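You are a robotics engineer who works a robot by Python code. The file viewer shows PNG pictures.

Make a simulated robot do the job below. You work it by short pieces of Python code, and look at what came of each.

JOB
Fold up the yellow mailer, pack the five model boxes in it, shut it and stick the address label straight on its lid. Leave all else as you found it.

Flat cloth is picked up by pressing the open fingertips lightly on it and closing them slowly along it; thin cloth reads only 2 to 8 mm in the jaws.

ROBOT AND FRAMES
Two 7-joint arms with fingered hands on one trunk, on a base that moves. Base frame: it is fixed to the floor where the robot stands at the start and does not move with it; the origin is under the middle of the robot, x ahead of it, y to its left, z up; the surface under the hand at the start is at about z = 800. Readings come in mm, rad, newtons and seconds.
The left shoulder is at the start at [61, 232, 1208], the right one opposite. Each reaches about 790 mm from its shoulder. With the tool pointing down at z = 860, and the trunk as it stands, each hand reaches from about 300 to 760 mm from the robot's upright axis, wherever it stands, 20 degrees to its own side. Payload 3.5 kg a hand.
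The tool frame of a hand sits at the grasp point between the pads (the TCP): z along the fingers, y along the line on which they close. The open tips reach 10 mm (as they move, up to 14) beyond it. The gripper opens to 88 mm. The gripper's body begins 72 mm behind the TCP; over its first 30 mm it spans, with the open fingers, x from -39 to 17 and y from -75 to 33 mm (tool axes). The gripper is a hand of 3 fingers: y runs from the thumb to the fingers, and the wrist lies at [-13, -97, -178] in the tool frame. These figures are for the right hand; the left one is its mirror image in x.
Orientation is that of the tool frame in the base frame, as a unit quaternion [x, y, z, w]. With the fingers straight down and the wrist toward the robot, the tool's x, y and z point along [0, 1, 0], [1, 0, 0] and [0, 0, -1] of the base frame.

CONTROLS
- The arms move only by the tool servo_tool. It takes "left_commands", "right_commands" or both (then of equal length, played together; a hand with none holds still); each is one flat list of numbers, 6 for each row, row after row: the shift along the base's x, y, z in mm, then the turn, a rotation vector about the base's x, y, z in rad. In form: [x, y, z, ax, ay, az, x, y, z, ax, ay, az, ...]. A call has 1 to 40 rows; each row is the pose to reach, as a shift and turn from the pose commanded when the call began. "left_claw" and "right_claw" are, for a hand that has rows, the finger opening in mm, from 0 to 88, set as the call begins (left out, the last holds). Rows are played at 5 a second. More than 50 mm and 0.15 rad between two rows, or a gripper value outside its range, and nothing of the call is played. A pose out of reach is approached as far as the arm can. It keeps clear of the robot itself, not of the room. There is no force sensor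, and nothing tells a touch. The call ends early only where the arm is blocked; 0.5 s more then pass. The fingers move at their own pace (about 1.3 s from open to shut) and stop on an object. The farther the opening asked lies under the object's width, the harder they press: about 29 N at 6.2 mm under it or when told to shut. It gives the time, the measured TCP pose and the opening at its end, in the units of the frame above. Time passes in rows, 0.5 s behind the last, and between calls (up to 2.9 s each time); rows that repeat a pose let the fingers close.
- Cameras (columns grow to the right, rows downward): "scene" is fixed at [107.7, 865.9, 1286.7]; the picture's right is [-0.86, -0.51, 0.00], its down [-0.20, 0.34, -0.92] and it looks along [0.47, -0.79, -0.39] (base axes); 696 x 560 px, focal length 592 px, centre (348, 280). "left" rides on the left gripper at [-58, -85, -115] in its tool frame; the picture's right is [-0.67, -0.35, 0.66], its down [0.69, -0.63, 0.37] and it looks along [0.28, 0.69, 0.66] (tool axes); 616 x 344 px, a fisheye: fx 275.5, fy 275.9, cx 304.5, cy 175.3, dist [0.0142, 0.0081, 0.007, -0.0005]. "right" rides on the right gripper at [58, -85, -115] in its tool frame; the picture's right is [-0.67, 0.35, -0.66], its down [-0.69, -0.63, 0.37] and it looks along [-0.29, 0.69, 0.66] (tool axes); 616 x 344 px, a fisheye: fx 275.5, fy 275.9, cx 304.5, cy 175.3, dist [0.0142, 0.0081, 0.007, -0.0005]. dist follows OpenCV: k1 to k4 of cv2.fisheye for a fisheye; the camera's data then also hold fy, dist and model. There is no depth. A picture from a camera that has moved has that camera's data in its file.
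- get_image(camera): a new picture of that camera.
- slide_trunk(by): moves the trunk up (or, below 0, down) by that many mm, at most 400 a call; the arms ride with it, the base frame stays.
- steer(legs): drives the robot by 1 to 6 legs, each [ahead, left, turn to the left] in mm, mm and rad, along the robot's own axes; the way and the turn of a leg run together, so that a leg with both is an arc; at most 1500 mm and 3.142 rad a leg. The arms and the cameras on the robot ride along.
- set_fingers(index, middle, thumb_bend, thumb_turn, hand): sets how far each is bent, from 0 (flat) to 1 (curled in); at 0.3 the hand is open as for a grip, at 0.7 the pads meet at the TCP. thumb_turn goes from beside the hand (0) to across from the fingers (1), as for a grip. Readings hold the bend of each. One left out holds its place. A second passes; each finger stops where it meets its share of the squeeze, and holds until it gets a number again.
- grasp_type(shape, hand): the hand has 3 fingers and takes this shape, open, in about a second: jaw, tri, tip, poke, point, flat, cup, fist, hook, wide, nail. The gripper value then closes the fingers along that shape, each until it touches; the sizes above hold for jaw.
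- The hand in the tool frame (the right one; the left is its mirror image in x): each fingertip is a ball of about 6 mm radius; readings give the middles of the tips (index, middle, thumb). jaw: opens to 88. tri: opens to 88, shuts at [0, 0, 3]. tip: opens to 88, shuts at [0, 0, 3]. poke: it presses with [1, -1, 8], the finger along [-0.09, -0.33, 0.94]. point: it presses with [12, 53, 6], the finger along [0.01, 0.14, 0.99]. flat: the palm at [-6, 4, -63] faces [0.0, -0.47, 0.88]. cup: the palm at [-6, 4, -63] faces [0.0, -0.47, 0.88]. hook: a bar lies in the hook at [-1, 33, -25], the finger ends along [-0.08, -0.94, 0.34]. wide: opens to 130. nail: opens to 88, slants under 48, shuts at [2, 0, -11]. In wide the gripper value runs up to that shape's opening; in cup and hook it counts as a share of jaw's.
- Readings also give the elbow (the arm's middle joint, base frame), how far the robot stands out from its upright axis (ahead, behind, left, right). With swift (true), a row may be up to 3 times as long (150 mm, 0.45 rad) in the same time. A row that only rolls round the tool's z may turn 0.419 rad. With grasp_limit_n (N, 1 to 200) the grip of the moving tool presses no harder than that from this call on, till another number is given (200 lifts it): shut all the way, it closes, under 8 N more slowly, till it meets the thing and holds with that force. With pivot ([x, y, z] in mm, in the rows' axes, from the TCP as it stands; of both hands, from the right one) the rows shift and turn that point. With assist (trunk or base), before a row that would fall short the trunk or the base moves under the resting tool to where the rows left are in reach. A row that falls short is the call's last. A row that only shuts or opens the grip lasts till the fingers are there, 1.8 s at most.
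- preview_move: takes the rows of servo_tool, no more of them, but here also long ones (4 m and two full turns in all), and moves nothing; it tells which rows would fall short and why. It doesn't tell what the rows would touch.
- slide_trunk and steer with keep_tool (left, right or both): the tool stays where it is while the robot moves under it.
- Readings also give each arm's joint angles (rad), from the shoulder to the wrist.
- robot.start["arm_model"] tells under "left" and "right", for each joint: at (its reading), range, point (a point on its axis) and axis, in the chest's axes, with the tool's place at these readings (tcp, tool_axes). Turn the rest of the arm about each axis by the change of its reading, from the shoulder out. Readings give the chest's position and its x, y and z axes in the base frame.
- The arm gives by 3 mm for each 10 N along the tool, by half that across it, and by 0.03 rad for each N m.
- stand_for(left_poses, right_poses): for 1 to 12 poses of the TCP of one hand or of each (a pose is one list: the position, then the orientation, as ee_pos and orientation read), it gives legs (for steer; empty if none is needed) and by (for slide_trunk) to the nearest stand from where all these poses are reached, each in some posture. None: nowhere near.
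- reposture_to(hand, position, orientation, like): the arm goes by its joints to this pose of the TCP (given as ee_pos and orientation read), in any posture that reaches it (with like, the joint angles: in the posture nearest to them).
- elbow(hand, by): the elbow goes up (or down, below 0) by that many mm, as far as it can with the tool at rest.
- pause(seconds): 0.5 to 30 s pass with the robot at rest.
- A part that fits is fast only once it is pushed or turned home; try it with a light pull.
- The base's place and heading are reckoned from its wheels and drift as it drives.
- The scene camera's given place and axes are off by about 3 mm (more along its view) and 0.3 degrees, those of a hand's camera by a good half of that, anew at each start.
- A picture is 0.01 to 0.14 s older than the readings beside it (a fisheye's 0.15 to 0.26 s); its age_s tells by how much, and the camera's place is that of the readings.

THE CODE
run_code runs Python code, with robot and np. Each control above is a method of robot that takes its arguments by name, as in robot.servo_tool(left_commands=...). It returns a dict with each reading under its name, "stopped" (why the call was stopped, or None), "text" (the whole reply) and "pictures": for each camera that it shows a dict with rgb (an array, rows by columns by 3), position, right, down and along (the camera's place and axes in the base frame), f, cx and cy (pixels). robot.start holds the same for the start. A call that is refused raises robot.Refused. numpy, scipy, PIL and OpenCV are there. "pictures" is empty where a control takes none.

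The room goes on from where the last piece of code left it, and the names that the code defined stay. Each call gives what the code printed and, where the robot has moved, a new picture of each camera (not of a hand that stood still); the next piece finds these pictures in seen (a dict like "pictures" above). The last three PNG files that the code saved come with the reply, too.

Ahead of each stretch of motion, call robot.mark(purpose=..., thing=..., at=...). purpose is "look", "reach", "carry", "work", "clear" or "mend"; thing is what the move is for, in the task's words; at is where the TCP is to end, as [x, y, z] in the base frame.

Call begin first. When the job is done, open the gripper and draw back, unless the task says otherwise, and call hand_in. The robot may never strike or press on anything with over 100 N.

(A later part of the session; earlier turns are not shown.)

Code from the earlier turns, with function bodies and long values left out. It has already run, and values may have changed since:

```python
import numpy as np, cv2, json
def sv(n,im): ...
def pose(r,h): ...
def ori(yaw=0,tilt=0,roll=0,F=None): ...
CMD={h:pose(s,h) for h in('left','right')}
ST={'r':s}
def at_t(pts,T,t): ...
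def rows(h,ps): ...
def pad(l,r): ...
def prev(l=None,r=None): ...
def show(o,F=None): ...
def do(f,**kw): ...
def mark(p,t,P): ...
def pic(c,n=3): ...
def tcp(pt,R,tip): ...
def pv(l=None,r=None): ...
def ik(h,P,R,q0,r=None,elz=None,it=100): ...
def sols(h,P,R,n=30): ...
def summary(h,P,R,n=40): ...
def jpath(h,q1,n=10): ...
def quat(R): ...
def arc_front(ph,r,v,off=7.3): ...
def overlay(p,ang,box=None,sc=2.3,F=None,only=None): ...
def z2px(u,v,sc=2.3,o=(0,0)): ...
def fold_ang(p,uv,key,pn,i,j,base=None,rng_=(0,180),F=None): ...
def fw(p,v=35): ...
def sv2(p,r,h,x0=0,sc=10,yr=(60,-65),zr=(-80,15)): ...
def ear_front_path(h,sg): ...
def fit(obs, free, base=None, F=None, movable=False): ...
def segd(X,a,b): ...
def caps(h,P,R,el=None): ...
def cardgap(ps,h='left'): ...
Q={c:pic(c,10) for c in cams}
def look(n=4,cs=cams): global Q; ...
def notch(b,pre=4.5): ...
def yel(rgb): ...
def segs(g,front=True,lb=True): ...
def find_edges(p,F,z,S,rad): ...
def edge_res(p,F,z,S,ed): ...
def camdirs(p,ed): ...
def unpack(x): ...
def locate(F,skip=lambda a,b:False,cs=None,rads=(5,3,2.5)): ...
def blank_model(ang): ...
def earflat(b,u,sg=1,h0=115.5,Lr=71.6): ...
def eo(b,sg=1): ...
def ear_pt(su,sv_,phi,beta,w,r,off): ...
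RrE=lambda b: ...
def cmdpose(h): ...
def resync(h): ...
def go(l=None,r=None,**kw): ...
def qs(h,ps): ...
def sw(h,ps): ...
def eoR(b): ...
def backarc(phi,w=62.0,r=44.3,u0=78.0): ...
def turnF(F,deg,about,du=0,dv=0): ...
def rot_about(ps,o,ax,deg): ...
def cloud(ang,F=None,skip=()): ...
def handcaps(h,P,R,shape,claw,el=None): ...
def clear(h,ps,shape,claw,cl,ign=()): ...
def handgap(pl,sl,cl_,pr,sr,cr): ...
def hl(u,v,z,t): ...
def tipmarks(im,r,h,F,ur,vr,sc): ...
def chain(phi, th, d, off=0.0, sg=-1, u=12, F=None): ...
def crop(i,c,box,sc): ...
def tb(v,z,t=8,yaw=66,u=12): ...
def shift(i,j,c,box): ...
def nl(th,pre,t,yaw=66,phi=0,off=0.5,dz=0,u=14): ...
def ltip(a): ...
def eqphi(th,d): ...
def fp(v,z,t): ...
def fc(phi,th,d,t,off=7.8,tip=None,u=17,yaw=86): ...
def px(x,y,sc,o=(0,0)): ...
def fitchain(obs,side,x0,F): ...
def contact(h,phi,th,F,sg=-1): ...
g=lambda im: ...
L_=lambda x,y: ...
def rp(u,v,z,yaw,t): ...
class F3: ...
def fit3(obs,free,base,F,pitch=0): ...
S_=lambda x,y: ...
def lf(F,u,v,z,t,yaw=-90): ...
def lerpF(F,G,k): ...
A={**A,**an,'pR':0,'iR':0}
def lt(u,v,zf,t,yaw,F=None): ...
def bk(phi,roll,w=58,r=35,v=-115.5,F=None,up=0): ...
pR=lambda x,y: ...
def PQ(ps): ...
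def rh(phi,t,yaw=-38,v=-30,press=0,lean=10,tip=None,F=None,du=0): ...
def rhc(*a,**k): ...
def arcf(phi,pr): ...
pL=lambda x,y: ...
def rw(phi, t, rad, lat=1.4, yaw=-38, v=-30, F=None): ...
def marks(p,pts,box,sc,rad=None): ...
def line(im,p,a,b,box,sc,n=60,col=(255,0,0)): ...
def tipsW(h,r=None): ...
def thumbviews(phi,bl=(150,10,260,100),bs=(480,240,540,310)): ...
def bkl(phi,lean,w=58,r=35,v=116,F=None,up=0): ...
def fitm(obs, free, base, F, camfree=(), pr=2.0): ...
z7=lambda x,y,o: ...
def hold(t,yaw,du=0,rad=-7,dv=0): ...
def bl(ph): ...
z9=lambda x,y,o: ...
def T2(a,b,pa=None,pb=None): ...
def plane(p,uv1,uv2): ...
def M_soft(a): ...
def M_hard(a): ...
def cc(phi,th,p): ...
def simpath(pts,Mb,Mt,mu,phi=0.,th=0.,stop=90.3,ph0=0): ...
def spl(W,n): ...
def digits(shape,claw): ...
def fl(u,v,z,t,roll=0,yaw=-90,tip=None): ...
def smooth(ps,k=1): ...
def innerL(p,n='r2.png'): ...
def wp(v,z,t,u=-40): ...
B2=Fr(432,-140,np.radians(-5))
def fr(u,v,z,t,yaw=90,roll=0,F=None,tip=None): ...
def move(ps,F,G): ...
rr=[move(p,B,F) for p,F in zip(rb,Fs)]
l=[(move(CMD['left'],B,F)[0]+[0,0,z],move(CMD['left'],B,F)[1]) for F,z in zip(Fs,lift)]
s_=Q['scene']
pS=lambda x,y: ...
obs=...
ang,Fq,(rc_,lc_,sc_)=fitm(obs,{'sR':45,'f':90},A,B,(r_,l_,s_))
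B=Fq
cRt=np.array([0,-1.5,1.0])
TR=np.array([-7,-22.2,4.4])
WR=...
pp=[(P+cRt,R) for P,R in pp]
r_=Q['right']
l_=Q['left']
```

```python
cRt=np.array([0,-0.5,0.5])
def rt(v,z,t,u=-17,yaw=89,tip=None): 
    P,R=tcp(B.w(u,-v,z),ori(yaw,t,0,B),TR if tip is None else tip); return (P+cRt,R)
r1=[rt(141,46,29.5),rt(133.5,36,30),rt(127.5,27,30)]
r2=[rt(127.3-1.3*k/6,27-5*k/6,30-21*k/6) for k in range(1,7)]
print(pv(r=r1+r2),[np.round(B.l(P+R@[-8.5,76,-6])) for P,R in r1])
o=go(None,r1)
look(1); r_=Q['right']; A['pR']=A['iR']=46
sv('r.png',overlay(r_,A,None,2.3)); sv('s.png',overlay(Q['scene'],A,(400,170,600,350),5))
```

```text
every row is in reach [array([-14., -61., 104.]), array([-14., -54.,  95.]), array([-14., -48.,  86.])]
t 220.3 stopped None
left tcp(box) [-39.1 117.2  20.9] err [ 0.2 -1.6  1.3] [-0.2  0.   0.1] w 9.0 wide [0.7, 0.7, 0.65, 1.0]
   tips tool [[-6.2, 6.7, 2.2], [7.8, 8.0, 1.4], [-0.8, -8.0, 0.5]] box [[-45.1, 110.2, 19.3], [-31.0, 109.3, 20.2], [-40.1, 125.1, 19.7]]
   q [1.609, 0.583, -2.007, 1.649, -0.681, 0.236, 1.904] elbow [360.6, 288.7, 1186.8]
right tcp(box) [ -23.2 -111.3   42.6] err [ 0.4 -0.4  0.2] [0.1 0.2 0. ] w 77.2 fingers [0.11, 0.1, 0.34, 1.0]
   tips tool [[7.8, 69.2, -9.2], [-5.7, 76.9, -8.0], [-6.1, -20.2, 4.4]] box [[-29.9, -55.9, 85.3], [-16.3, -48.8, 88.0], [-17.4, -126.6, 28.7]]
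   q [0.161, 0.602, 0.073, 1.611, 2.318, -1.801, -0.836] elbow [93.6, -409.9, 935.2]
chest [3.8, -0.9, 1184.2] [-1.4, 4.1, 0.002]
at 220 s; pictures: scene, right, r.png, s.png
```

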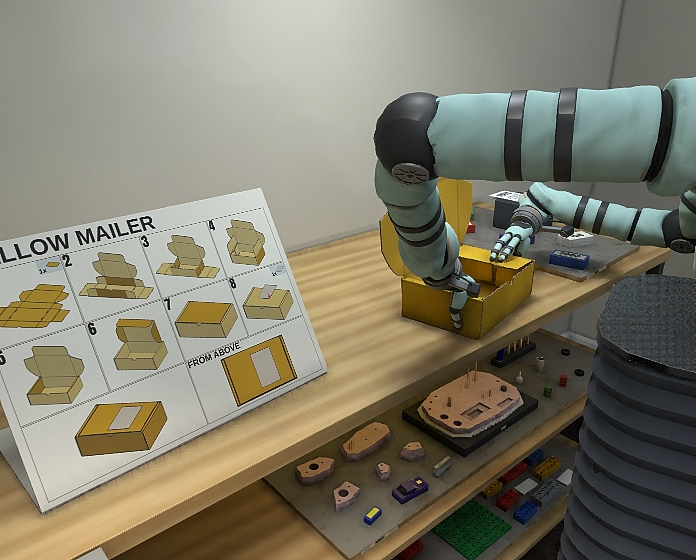

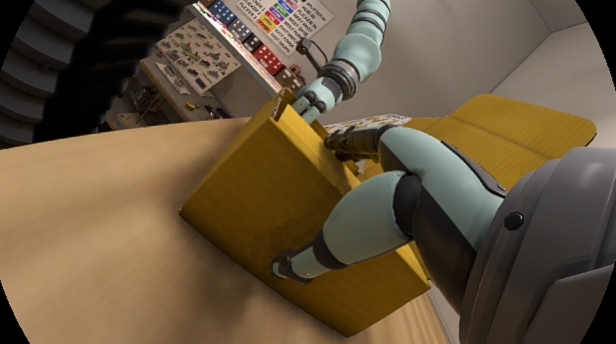

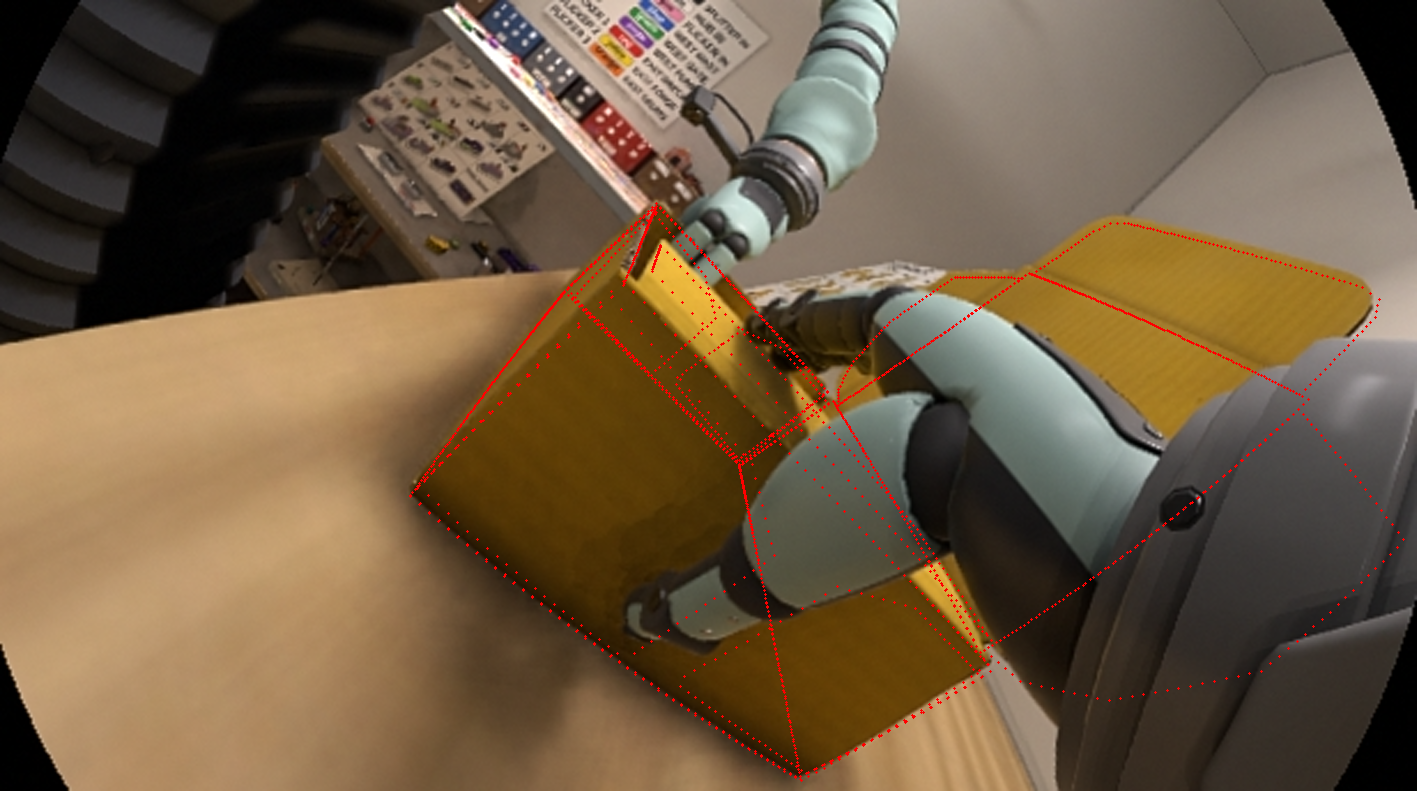

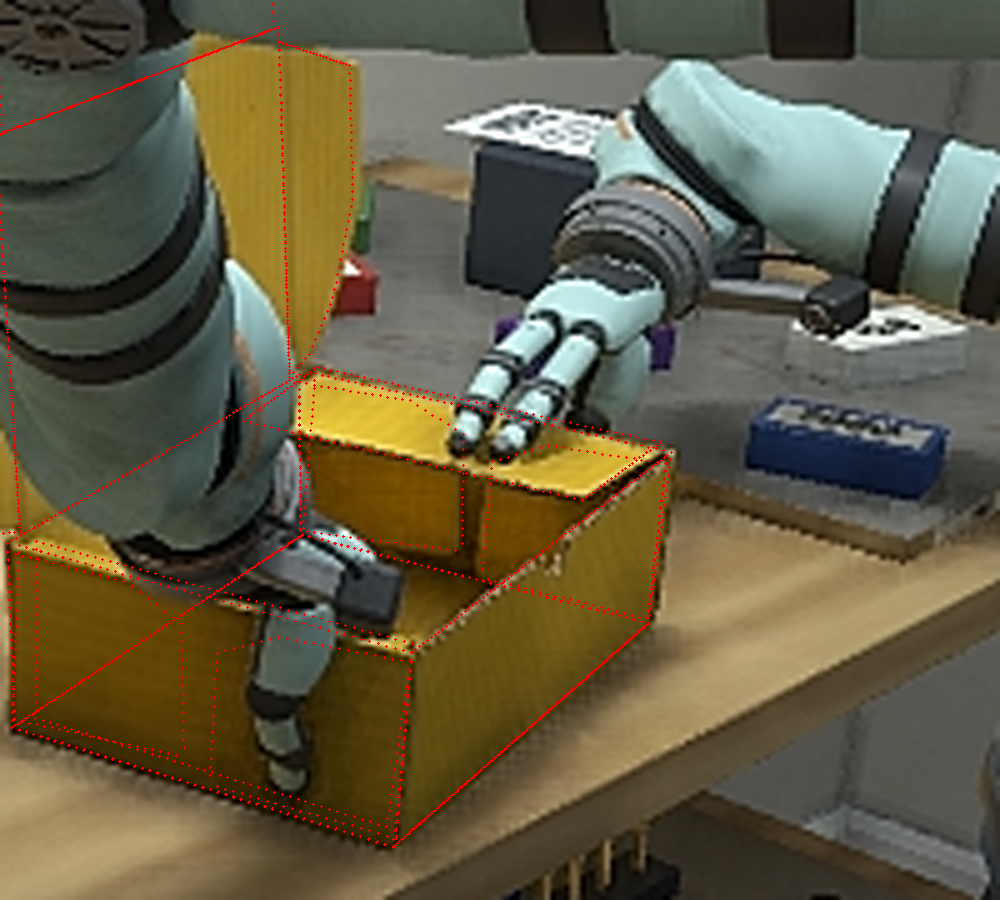

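```python
TR=np.array([-6.1,-20.2,4.4]); P,R=CMD['right']; t0=B.l(P+R@TR); print(np.round(t0,1))
r2=[tcp(B.w(t0[0],t0[1]+0.5*k/7,t0[2]-7*k/7),ori(89,30-22*k/7,0,B),TR) for k in range(1,8)]
mark('work','inner wall of the right side: fold it down over the ears',r2[-1][0])
o=do('set_fingers',index=0.72,middle=0.72,hand='right')
o=go(None,r2)
look(2); r_=Q['right']; l_=Q['left']; A['pR']=A['iR']=78
sv('r.png',overlay(r_,A,None,2.3)); sv('s.png',overlay(Q['scene'],A,(400,170,600,350),5)); sv('l.png',overlay(Q['left'],A,(150,20,330,160),6))
```

```text
[ -17.8 -126.2   28.5]
t 221.7 stopped None
left tcp(box) [-39.  117.   22.8] err [ 0.2 -1.8  3.2] [-0.2  0.   0.1] w 9.0 wide [0.7, 0.7, 0.65, 1.0]
   tips tool [[-6.2, 6.7, 2.2], [7.8, 8.0, 1.4], [-0.8, -8.0, 0.5]] box [[-45.1, 110.0, 21.2], [-31.0, 109.1, 22.1], [-40.0, 124.9, 21.6]]
   q [1.609, 0.583, -2.005, 1.649, -0.681, 0.234, 1.904] elbow [360.6, 288.7, 1186.8]
right tcp(box) [ -23.8 -110.8   42.3] err [-0.1  0.  -0.1] [-0.   0.1 -0. ] w 62.0 fingers [0.21, 0.46, 0.48, 1.0]
   tips tool [[6.2, 60.3, -2.6], [-12.1, 32.7, 3.3], [-2.7, -16.0, 2.4]] box [[-29.0, -59.8, 74.7], [-11.1, -81.1, 55.8], [-21.3, -123.5, 32.2]]
   q [0.159, 0.602, 0.072, 1.613, 2.316, -1.801, -0.836] elbow [93.6, -409.9, 935.2]
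chest [4.0, -0.7, 1184.2] [-1.4, 4.1, 0.002]
t 223.4 stopped None
left tcp(box) [-39.3 117.4  22.6] err [ 0.  -1.4  3. ] [-0.  0. -0.] w 9.0 wide [0.7, 0.7, 0.65, 1.0]
   tips tool [[-6.2, 6.7, 2.2], [7.8, 8.8, 1.2], [-1.3, -7.5, 0.8]] box [[-45.3, 110.4, 21.0], [-31.3, 108.7, 22.2], [-40.8, 124.7, 21.1]]
   q [1.607, 0.585, -2.005, 1.649, -0.682, 0.237, 1.902] elbow [358.9, 293.3, 1185.1]
right tcp(box) [ -22.5 -108.7   32.4] err [ 1.1 -2.4  3.7] [ 0.2 -0.1  0.2] w 59.4 fingers [0.21, 0.59, 0.6, 0.98]
   tips tool [[6.2, 60.3, -2.6], [-7.7, 17.0, 4.3], [5.1, -14.0, 1.2]] box [[-27.9, -49.3, 43.5], [-14.6, -91.3, 30.6], [-27.8, -122.3, 29.2]]
   q [0.216, 0.677, -0.061, 1.796, 1.979, -1.785, -0.576] elbow [110.8, -422.5, 948.0]
chest [2.4, -1.0, 1183.8] [-1.4, 4.1, 0.002]
at 223 s; pictures: scene, right, r.png, s.png, l.png
```

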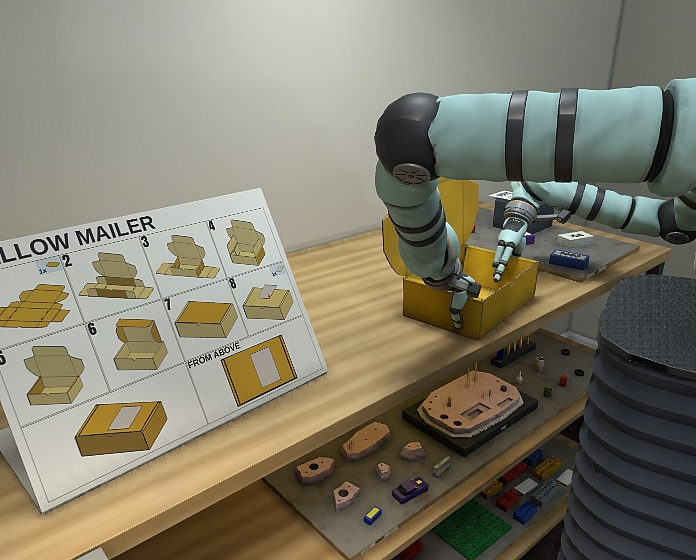

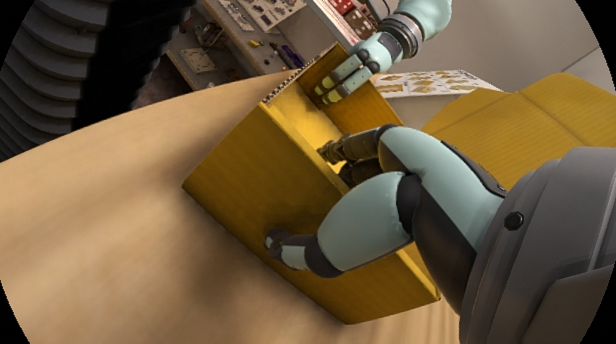

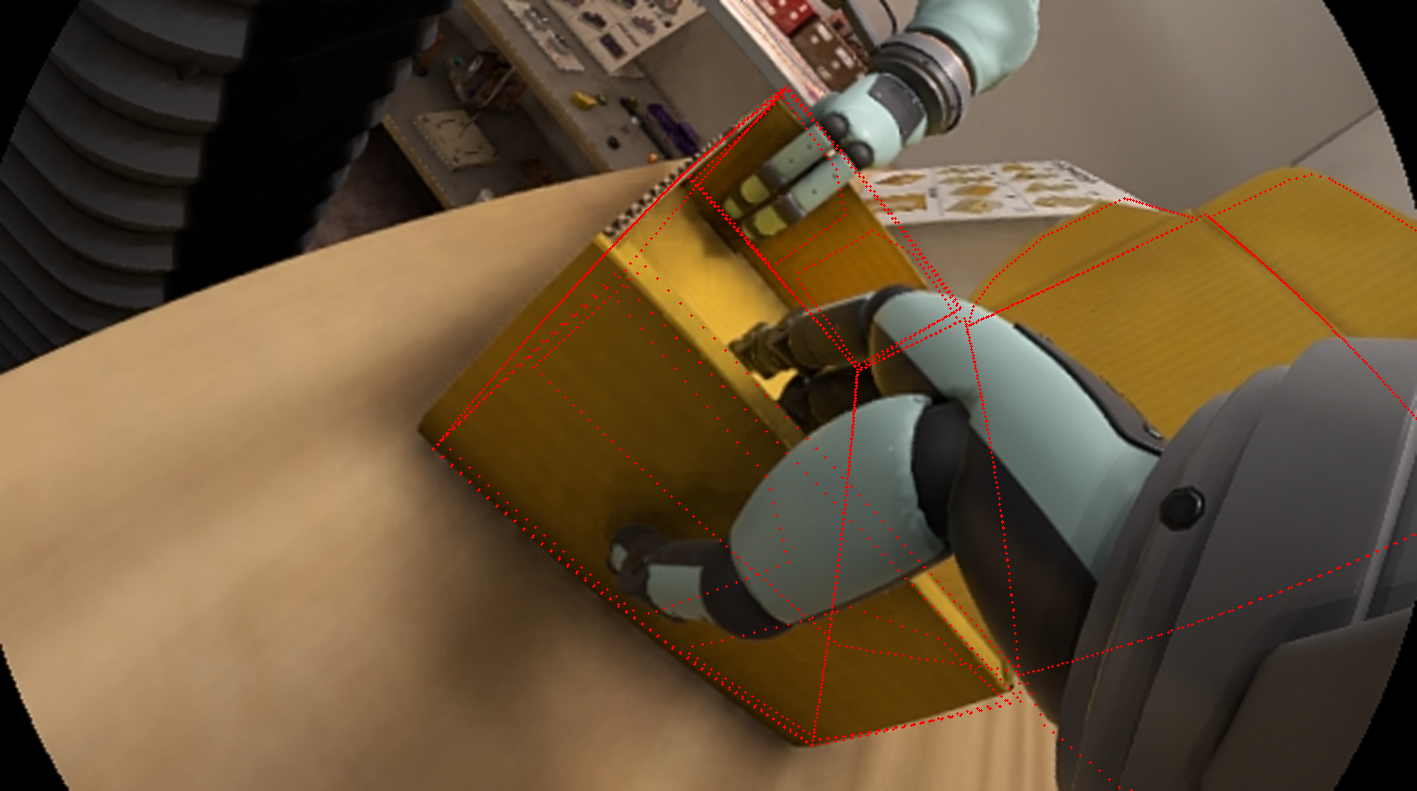

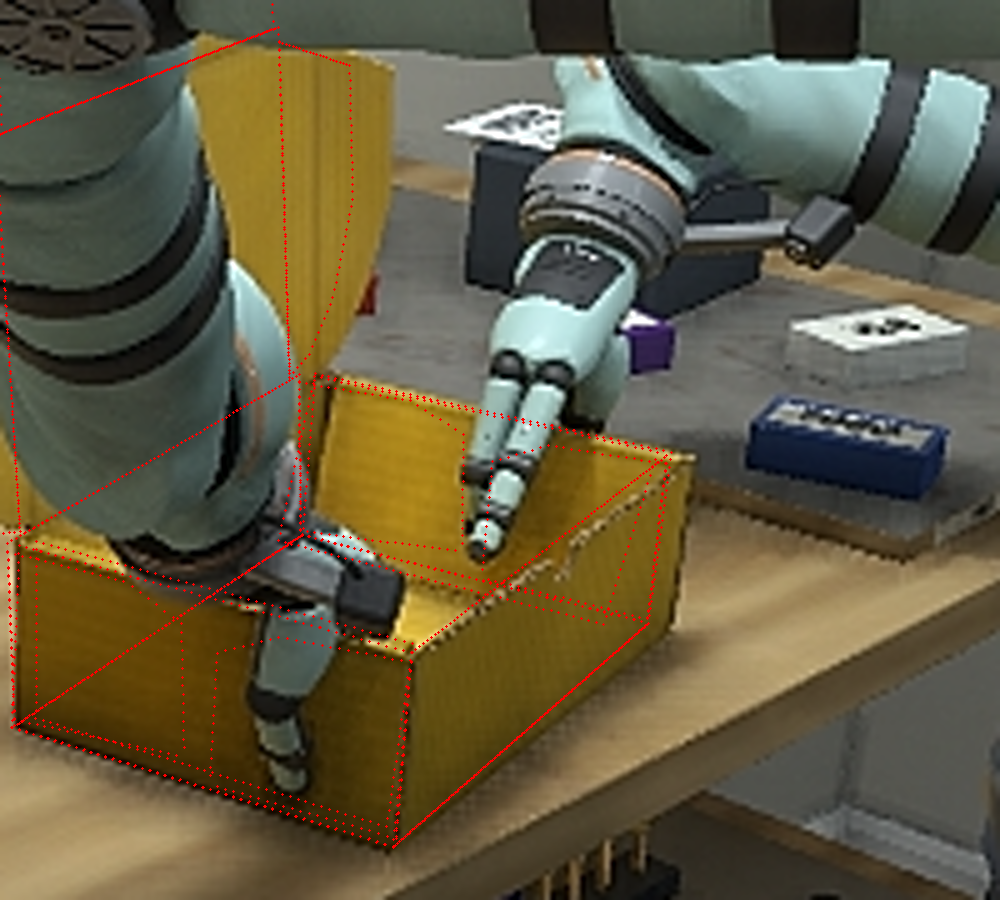

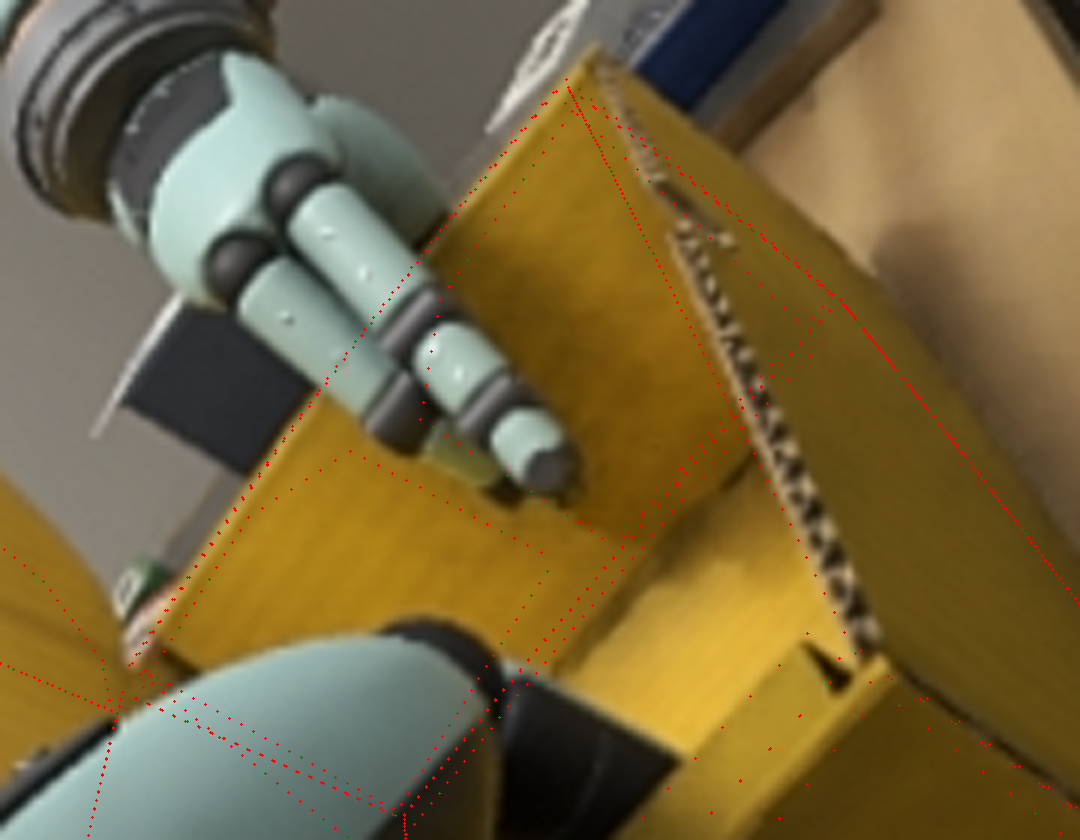

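```python
s_=Q['scene']
pS=lambda x,y:(np.array([x,y])+.5)/5-.5+[400,170]
obs=[(r_,pR(419,430),'base',0),(r_,pR(800,746),'base',3),(r_,pR(595,241),'sR',1),(r_,pR(1012,689),'sR',2),(s_,pS(397,845),'base',1),(s_,pS(18,726),'base',2),(s_,pS(674,626),'base',0),(s_,pS(693,458),'sR',1)]
ang,Fq,(rc_,sc_)=fitm(obs,{'sR':90},A,B,(r_,s_))
print(Fq.o,np.degrees(Fq.a)); B=Fq
print(np.round(B.l(CMD['right'][0]),1),np.round(B.l(pose(ST['r'],'right')[0]),1),np.round(B.l(tipsW('right')),1))
```

```text
{'sR': 92.0} frame [-3.  -0.1 -1.9] cams [-0.1  0.6  0.3  0.2  0.4 -0.1  0.1 -0.6 -0.3  0.1 -0.2  0.1] 
res [-0.4 -0.3  0.7 -0.   0.3  0.  -0.6  0.3 -0.1  0.4  0.9 -0.5 -0.5  0.3
 -0.3 -0.2]
[ 425.48049872 -143.66811297  800.        ] -8.36046536146028
[ -17.1 -106.4   28.7] [ -15.9 -108.8   32.4] [[ -23.3  -49.6   43.5]
 [  -8.6  -91.2   30.6]
 [ -20.8 -122.6   29.2]]
at 223 s; pictures: none, as the robot has not moved
```

```python
def wr(v,z,t,u=-17,yaw=90.5): return (B.w(u,-v,z),ori(yaw,t,0,B))
r3=[wr(108.5,30.3,8),wr(110.5,31,8),wr(112,31,8),wr(112.7,31,8),wr(113,31,8)]
piv=B.w(-17,-118,28)
for k in range(1,7):
    Pk,Rk=rot_about(r3[4],piv,B.R[:,0],13*k/6); r3.append((Pk+[0,0,0.8*k/6],Rk))
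print(pv(r=r3),np.round(B.l(r3[-1][0]),1))
mark('work','inner wall of the right side: press it out against the ears',r3[-1][0])
o=go(None,r3,rc=0)
look(3); r_=Q['right']; l_=Q['left']; A['pR']=A['iR']=90
sv('r.png',overlay(r_,A,None,2.3)); sv('s.png',overlay(Q['scene'],A,(400,170,600,350),5)); sv('l.png',overlay(Q['left'],A,(150,20,330,160),6))
```

```text
every row is in reach [ -17.  -113.8   32.8]
t 226.0 stopped None
left tcp(box) [-40.4 117.6  20.3] err [-0.1 -0.3  0.7] [0.1 0.  0.1] w 9.1 wide [0.7, 0.7, 0.65, 1.0]
   tips tool [[-6.2, 6.7, 2.2], [7.9, 7.2, 0.8], [-1.3, -7.5, 0.8]] box [[-46.2, 110.4, 18.7], [-32.1, 110.9, 20.1], [-42.2, 125.0, 18.9]]
   q [1.609, 0.588, -2.007, 1.653, -0.682, 0.236, 1.902] elbow [360.9, 291.5, 1185.4]
right tcp(box) [ -15.8 -117.    33.2] err [ 1.2 -3.2  0.4] [-0.4 -0.2  0.4] w 6.5 wide [0.66, 0.64, 0.68, 1.0]
   tips tool [[3.8, 13.0, 0.9], [-10.7, 9.5, 6.2], [-0.7, -4.5, 0.3]] box [[-19.8, -104.5, 36.9], [-5.3, -105.7, 30.8], [-15.1, -121.1, 31.3]]
   q [0.166, 0.637, 0.033, 1.688, 2.168, -1.777, -0.761] elbow [94.6, -418.9, 943.6]
chest [3.1, -1.8, 1184.4] [-1.4, 4.1, 0.002]
at 226 s; pictures: scene, right, r.png, s.png, l.png
```

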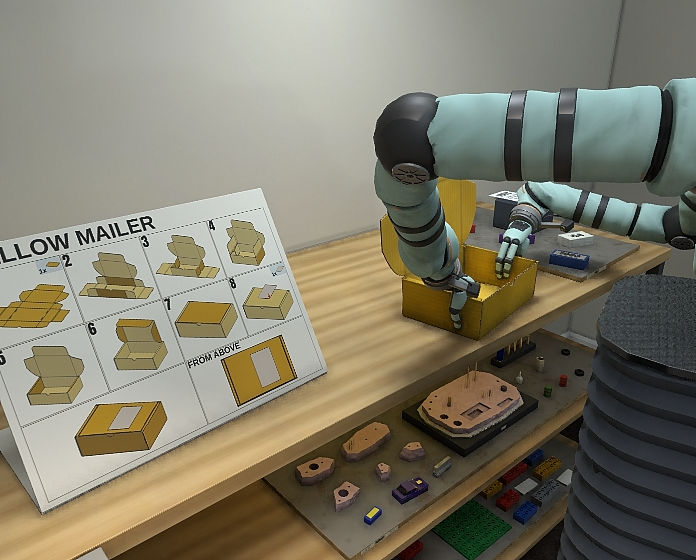

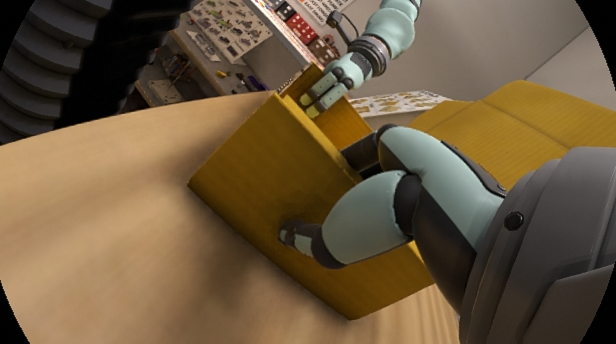

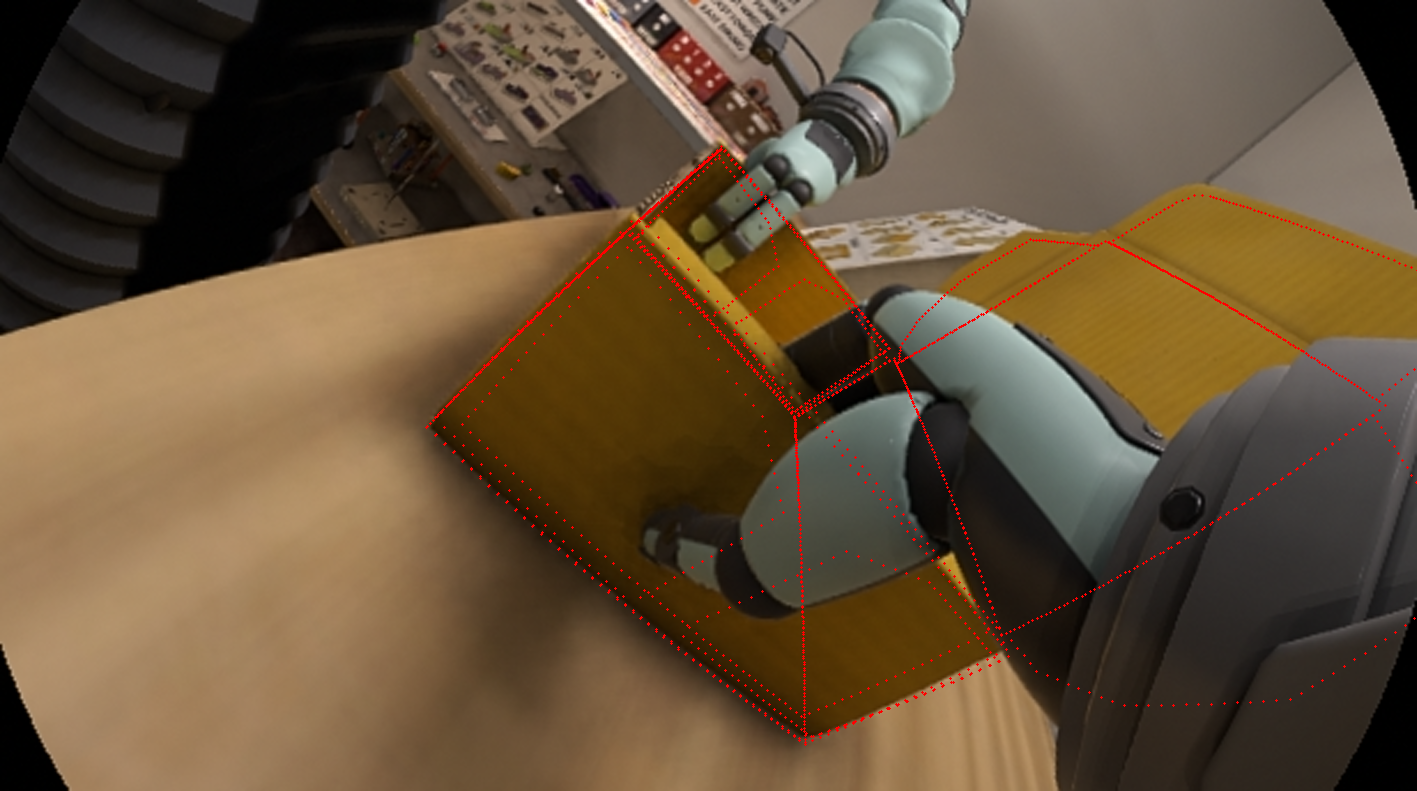

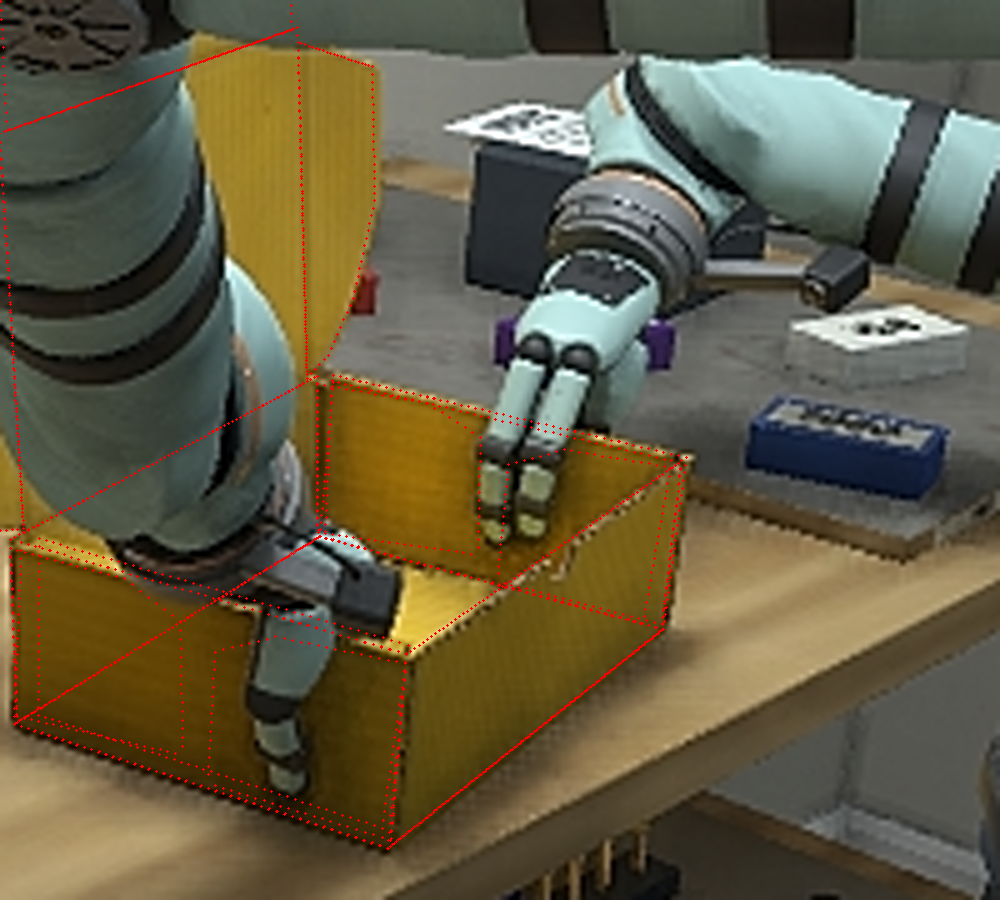

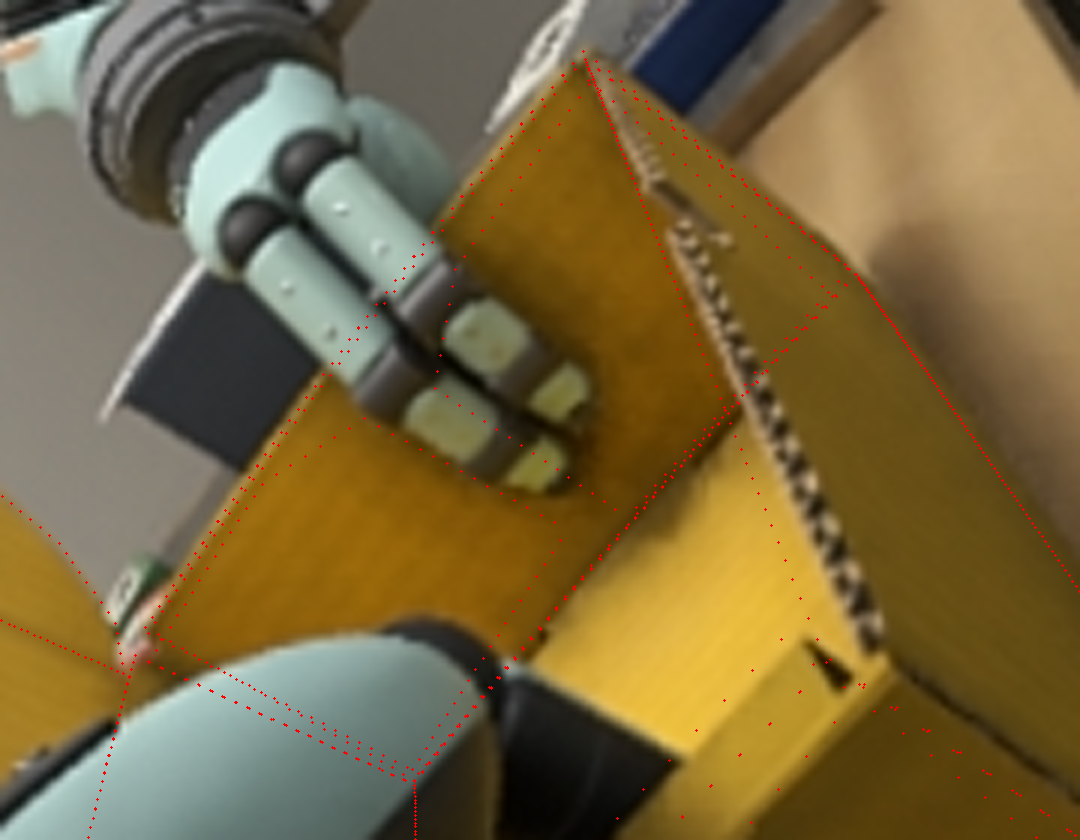

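```python
P,R=CMD['right']; piv=B.w(-17,-114,31); r4=[]
for k in range(1,6):
    Pk,Rk=rot_about((P,R),piv,B.R[:,0],-12*k/5); r4.append((Pk+[0,0,-5*k/5]+B.R@np.array([0,-0.5*k/5,0]),Rk))
sA=Q['scene']; lA=Q['left']
mark('work','inner wall of the right side: press its tabs down into the slots',r4[-1][0])
o=go(None,r4)
look(6); r_=Q['right']; l_=Q['left']
sv('s.png',np.vstack([marks(sA,[],(450,235,550,300),10),marks(Q['scene'],[],(450,235,550,300),10)]))
sv('l.png',np.hstack([marks(lA,[],(220,70,290,140),9),marks(l_,[],(220,70,290,140),9)]))
```

```text
t 227.4 stopped None
left tcp(box) [-40.5 117.7  20.3] err [-0.2 -0.2  0.7] [-0.  -0.1  0.1] w 9.1 wide [0.7, 0.7, 0.65, 1.0]
   tips tool [[-6.2, 6.7, 2.2], [7.9, 7.2, 0.8], [-1.3, -7.5, 0.8]] box [[-46.3, 110.5, 18.7], [-32.2, 111.0, 20.2], [-42.3, 125.0, 18.8]]
   q [1.613, 0.586, -2.007, 1.653, -0.682, 0.237, 1.904] elbow [360.9, 294.2, 1184.1]
right tcp(box) [ -17.3 -118.1   31.6] err [-0.3 -4.2  3.8] [ 0.6 -0.3  0.2] w 6.1 wide [0.65, 0.63, 0.69, 1.0]
   tips tool [[3.4, 12.8, 2.1], [-9.6, 10.0, 5.9], [-0.2, -4.1, 1.4]] box [[-20.9, -105.2, 31.6], [-7.8, -107.1, 27.5], [-17.0, -121.9, 29.5]]
   q [0.199, 0.681, -0.033, 1.782, 2.009, -1.784, -0.609] elbow [107.5, -424.4, 947.9]
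chest [1.0, -0.8, 1182.5] [-1.4, 4.1, 0.002]
at 227 s; pictures: scene, right, s.png, l.png
```

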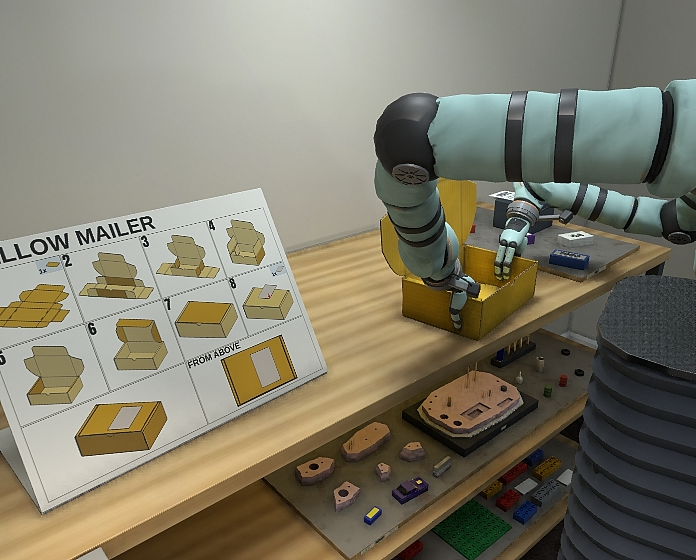

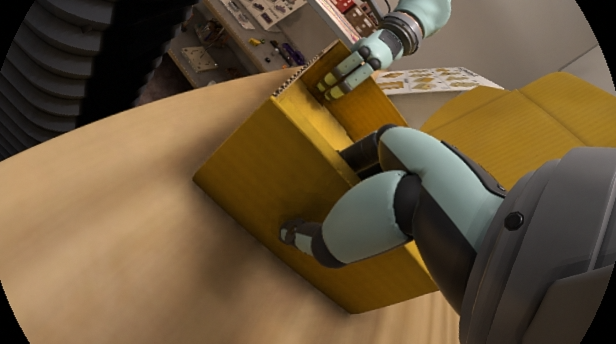

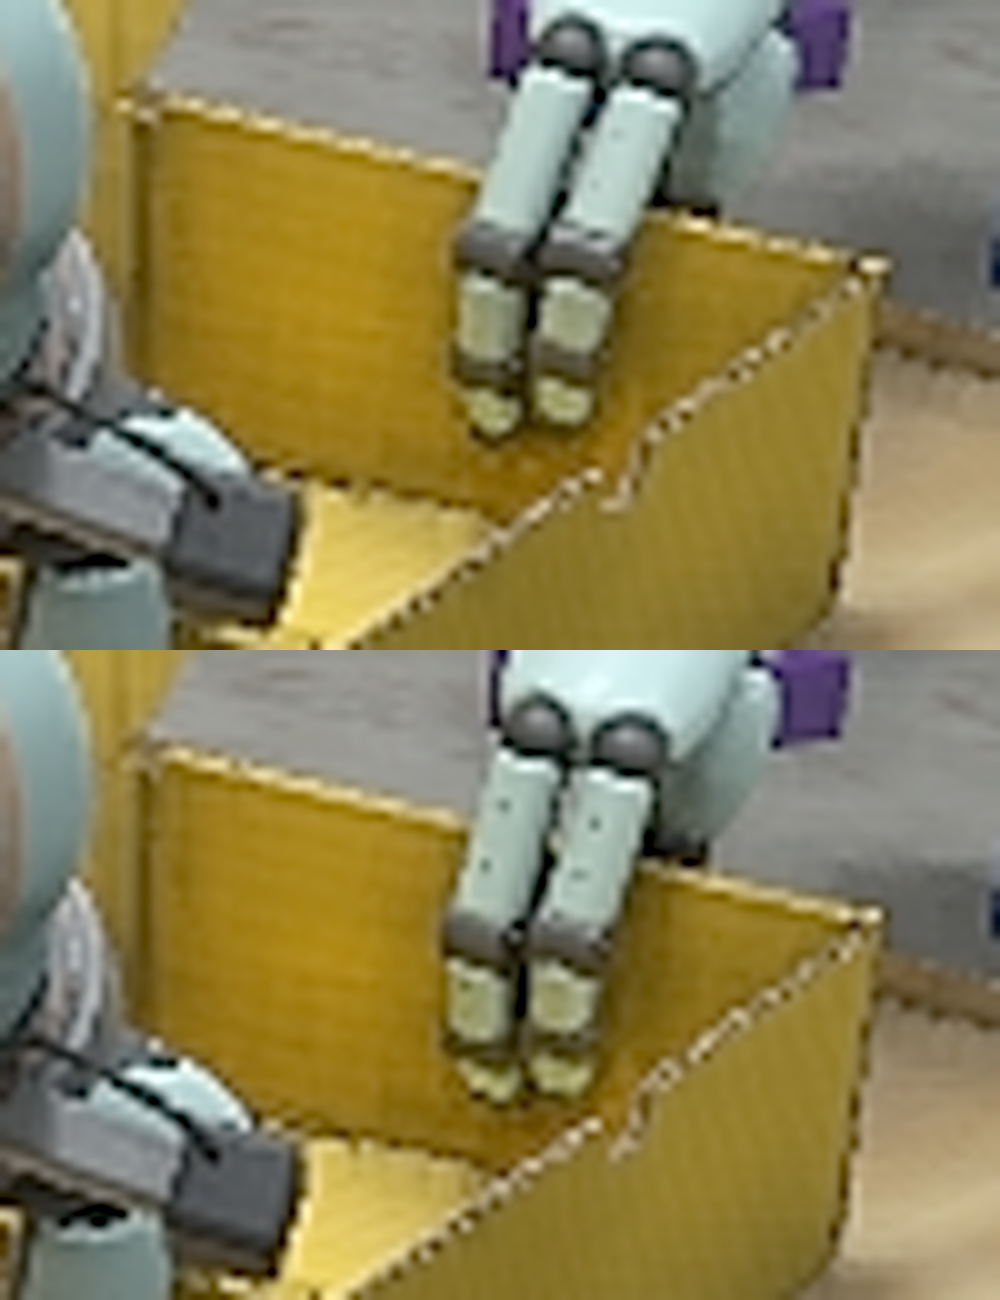

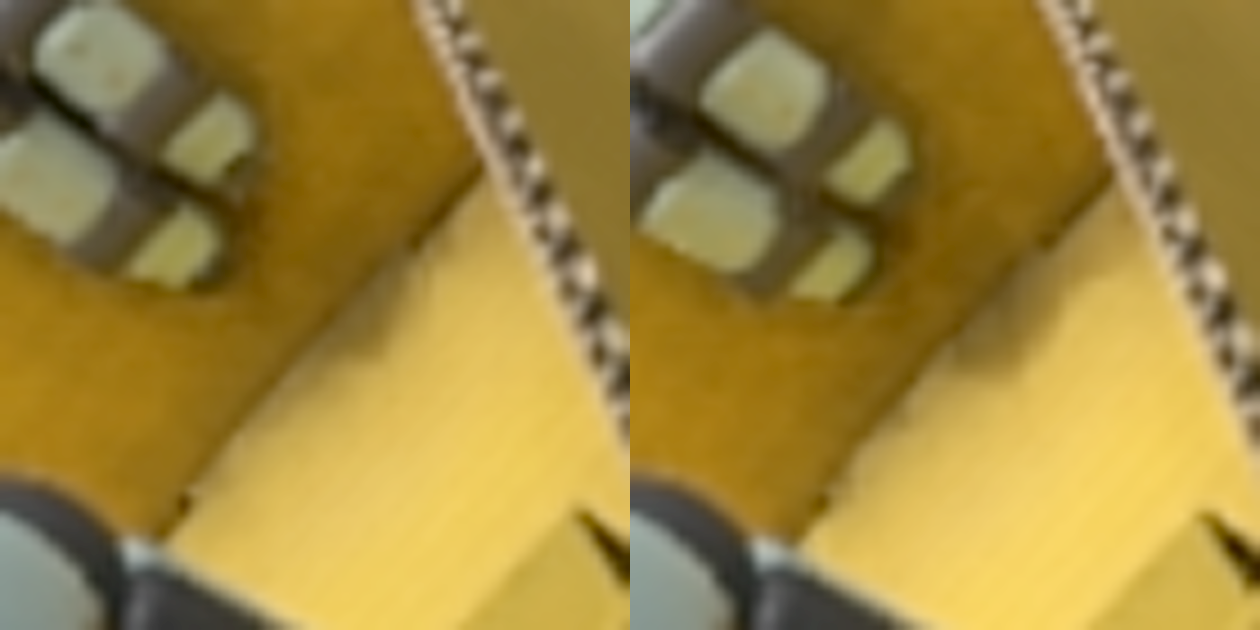

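```python
P,R=CMD['right']
r5=[(P+B.R@np.array([0,-1.5,2.5]),R),(P+B.R@np.array([0,-2.5,4]),R),(P+B.R@np.array([0,-2.5,5]),R)]
mark('clear','right side wall of the yellow mailer',B.w(-17,-116,110))
o=go(None,r5,rc=62)
look(4); r_=Q['right']; l_=Q['left']
sv('s.png',marks(Q['scene'],[],(440,185,660,310),6))
sv('l.png',marks(l_,[],(160,30,320,150),7))
```

```text
t 228.5 stopped None
left tcp(box) [-40.2 117.4  20.7] err [ 0.1 -0.6  1.1] [-0.   0.   0.1] w 9.1 wide [0.7, 0.7, 0.65, 1.0]
   tips tool [[-6.2, 6.7, 2.2], [7.9, 7.2, 0.8], [-1.3, -7.5, 0.8]] box [[-46.0, 110.1, 19.1], [-31.9, 110.6, 20.5], [-41.9, 124.7, 19.2]]
   q [1.614, 0.586, -2.007, 1.656, -0.681, 0.234, 1.906] elbow [359.2, 292.2, 1187.8]
right tcp(box) [ -17.6 -116.6   32.4] err [-0.6 -0.2 -0.4] [ 0.4  0.2 -0.2] w 34.7 wide [0.5, 0.53, 0.6, 1.0]
   tips tool [[4.3, 28.8, 3.3], [-9.2, 25.0, 4.0], [0.2, -21.5, 2.7]] box [[-22.1, -87.7, 33.9], [-8.6, -91.3, 32.5], [-17.7, -137.4, 26.2]]
   q [0.197, 0.688, -0.035, 1.791, 2.007, -1.78, -0.595] elbow [106.1, -428.0, 949.5]
chest [3.4, -0.3, 1183.1] [-1.4, 4.1, 0.002]
at 229 s; pictures: scene, right, s.png, l.png
```

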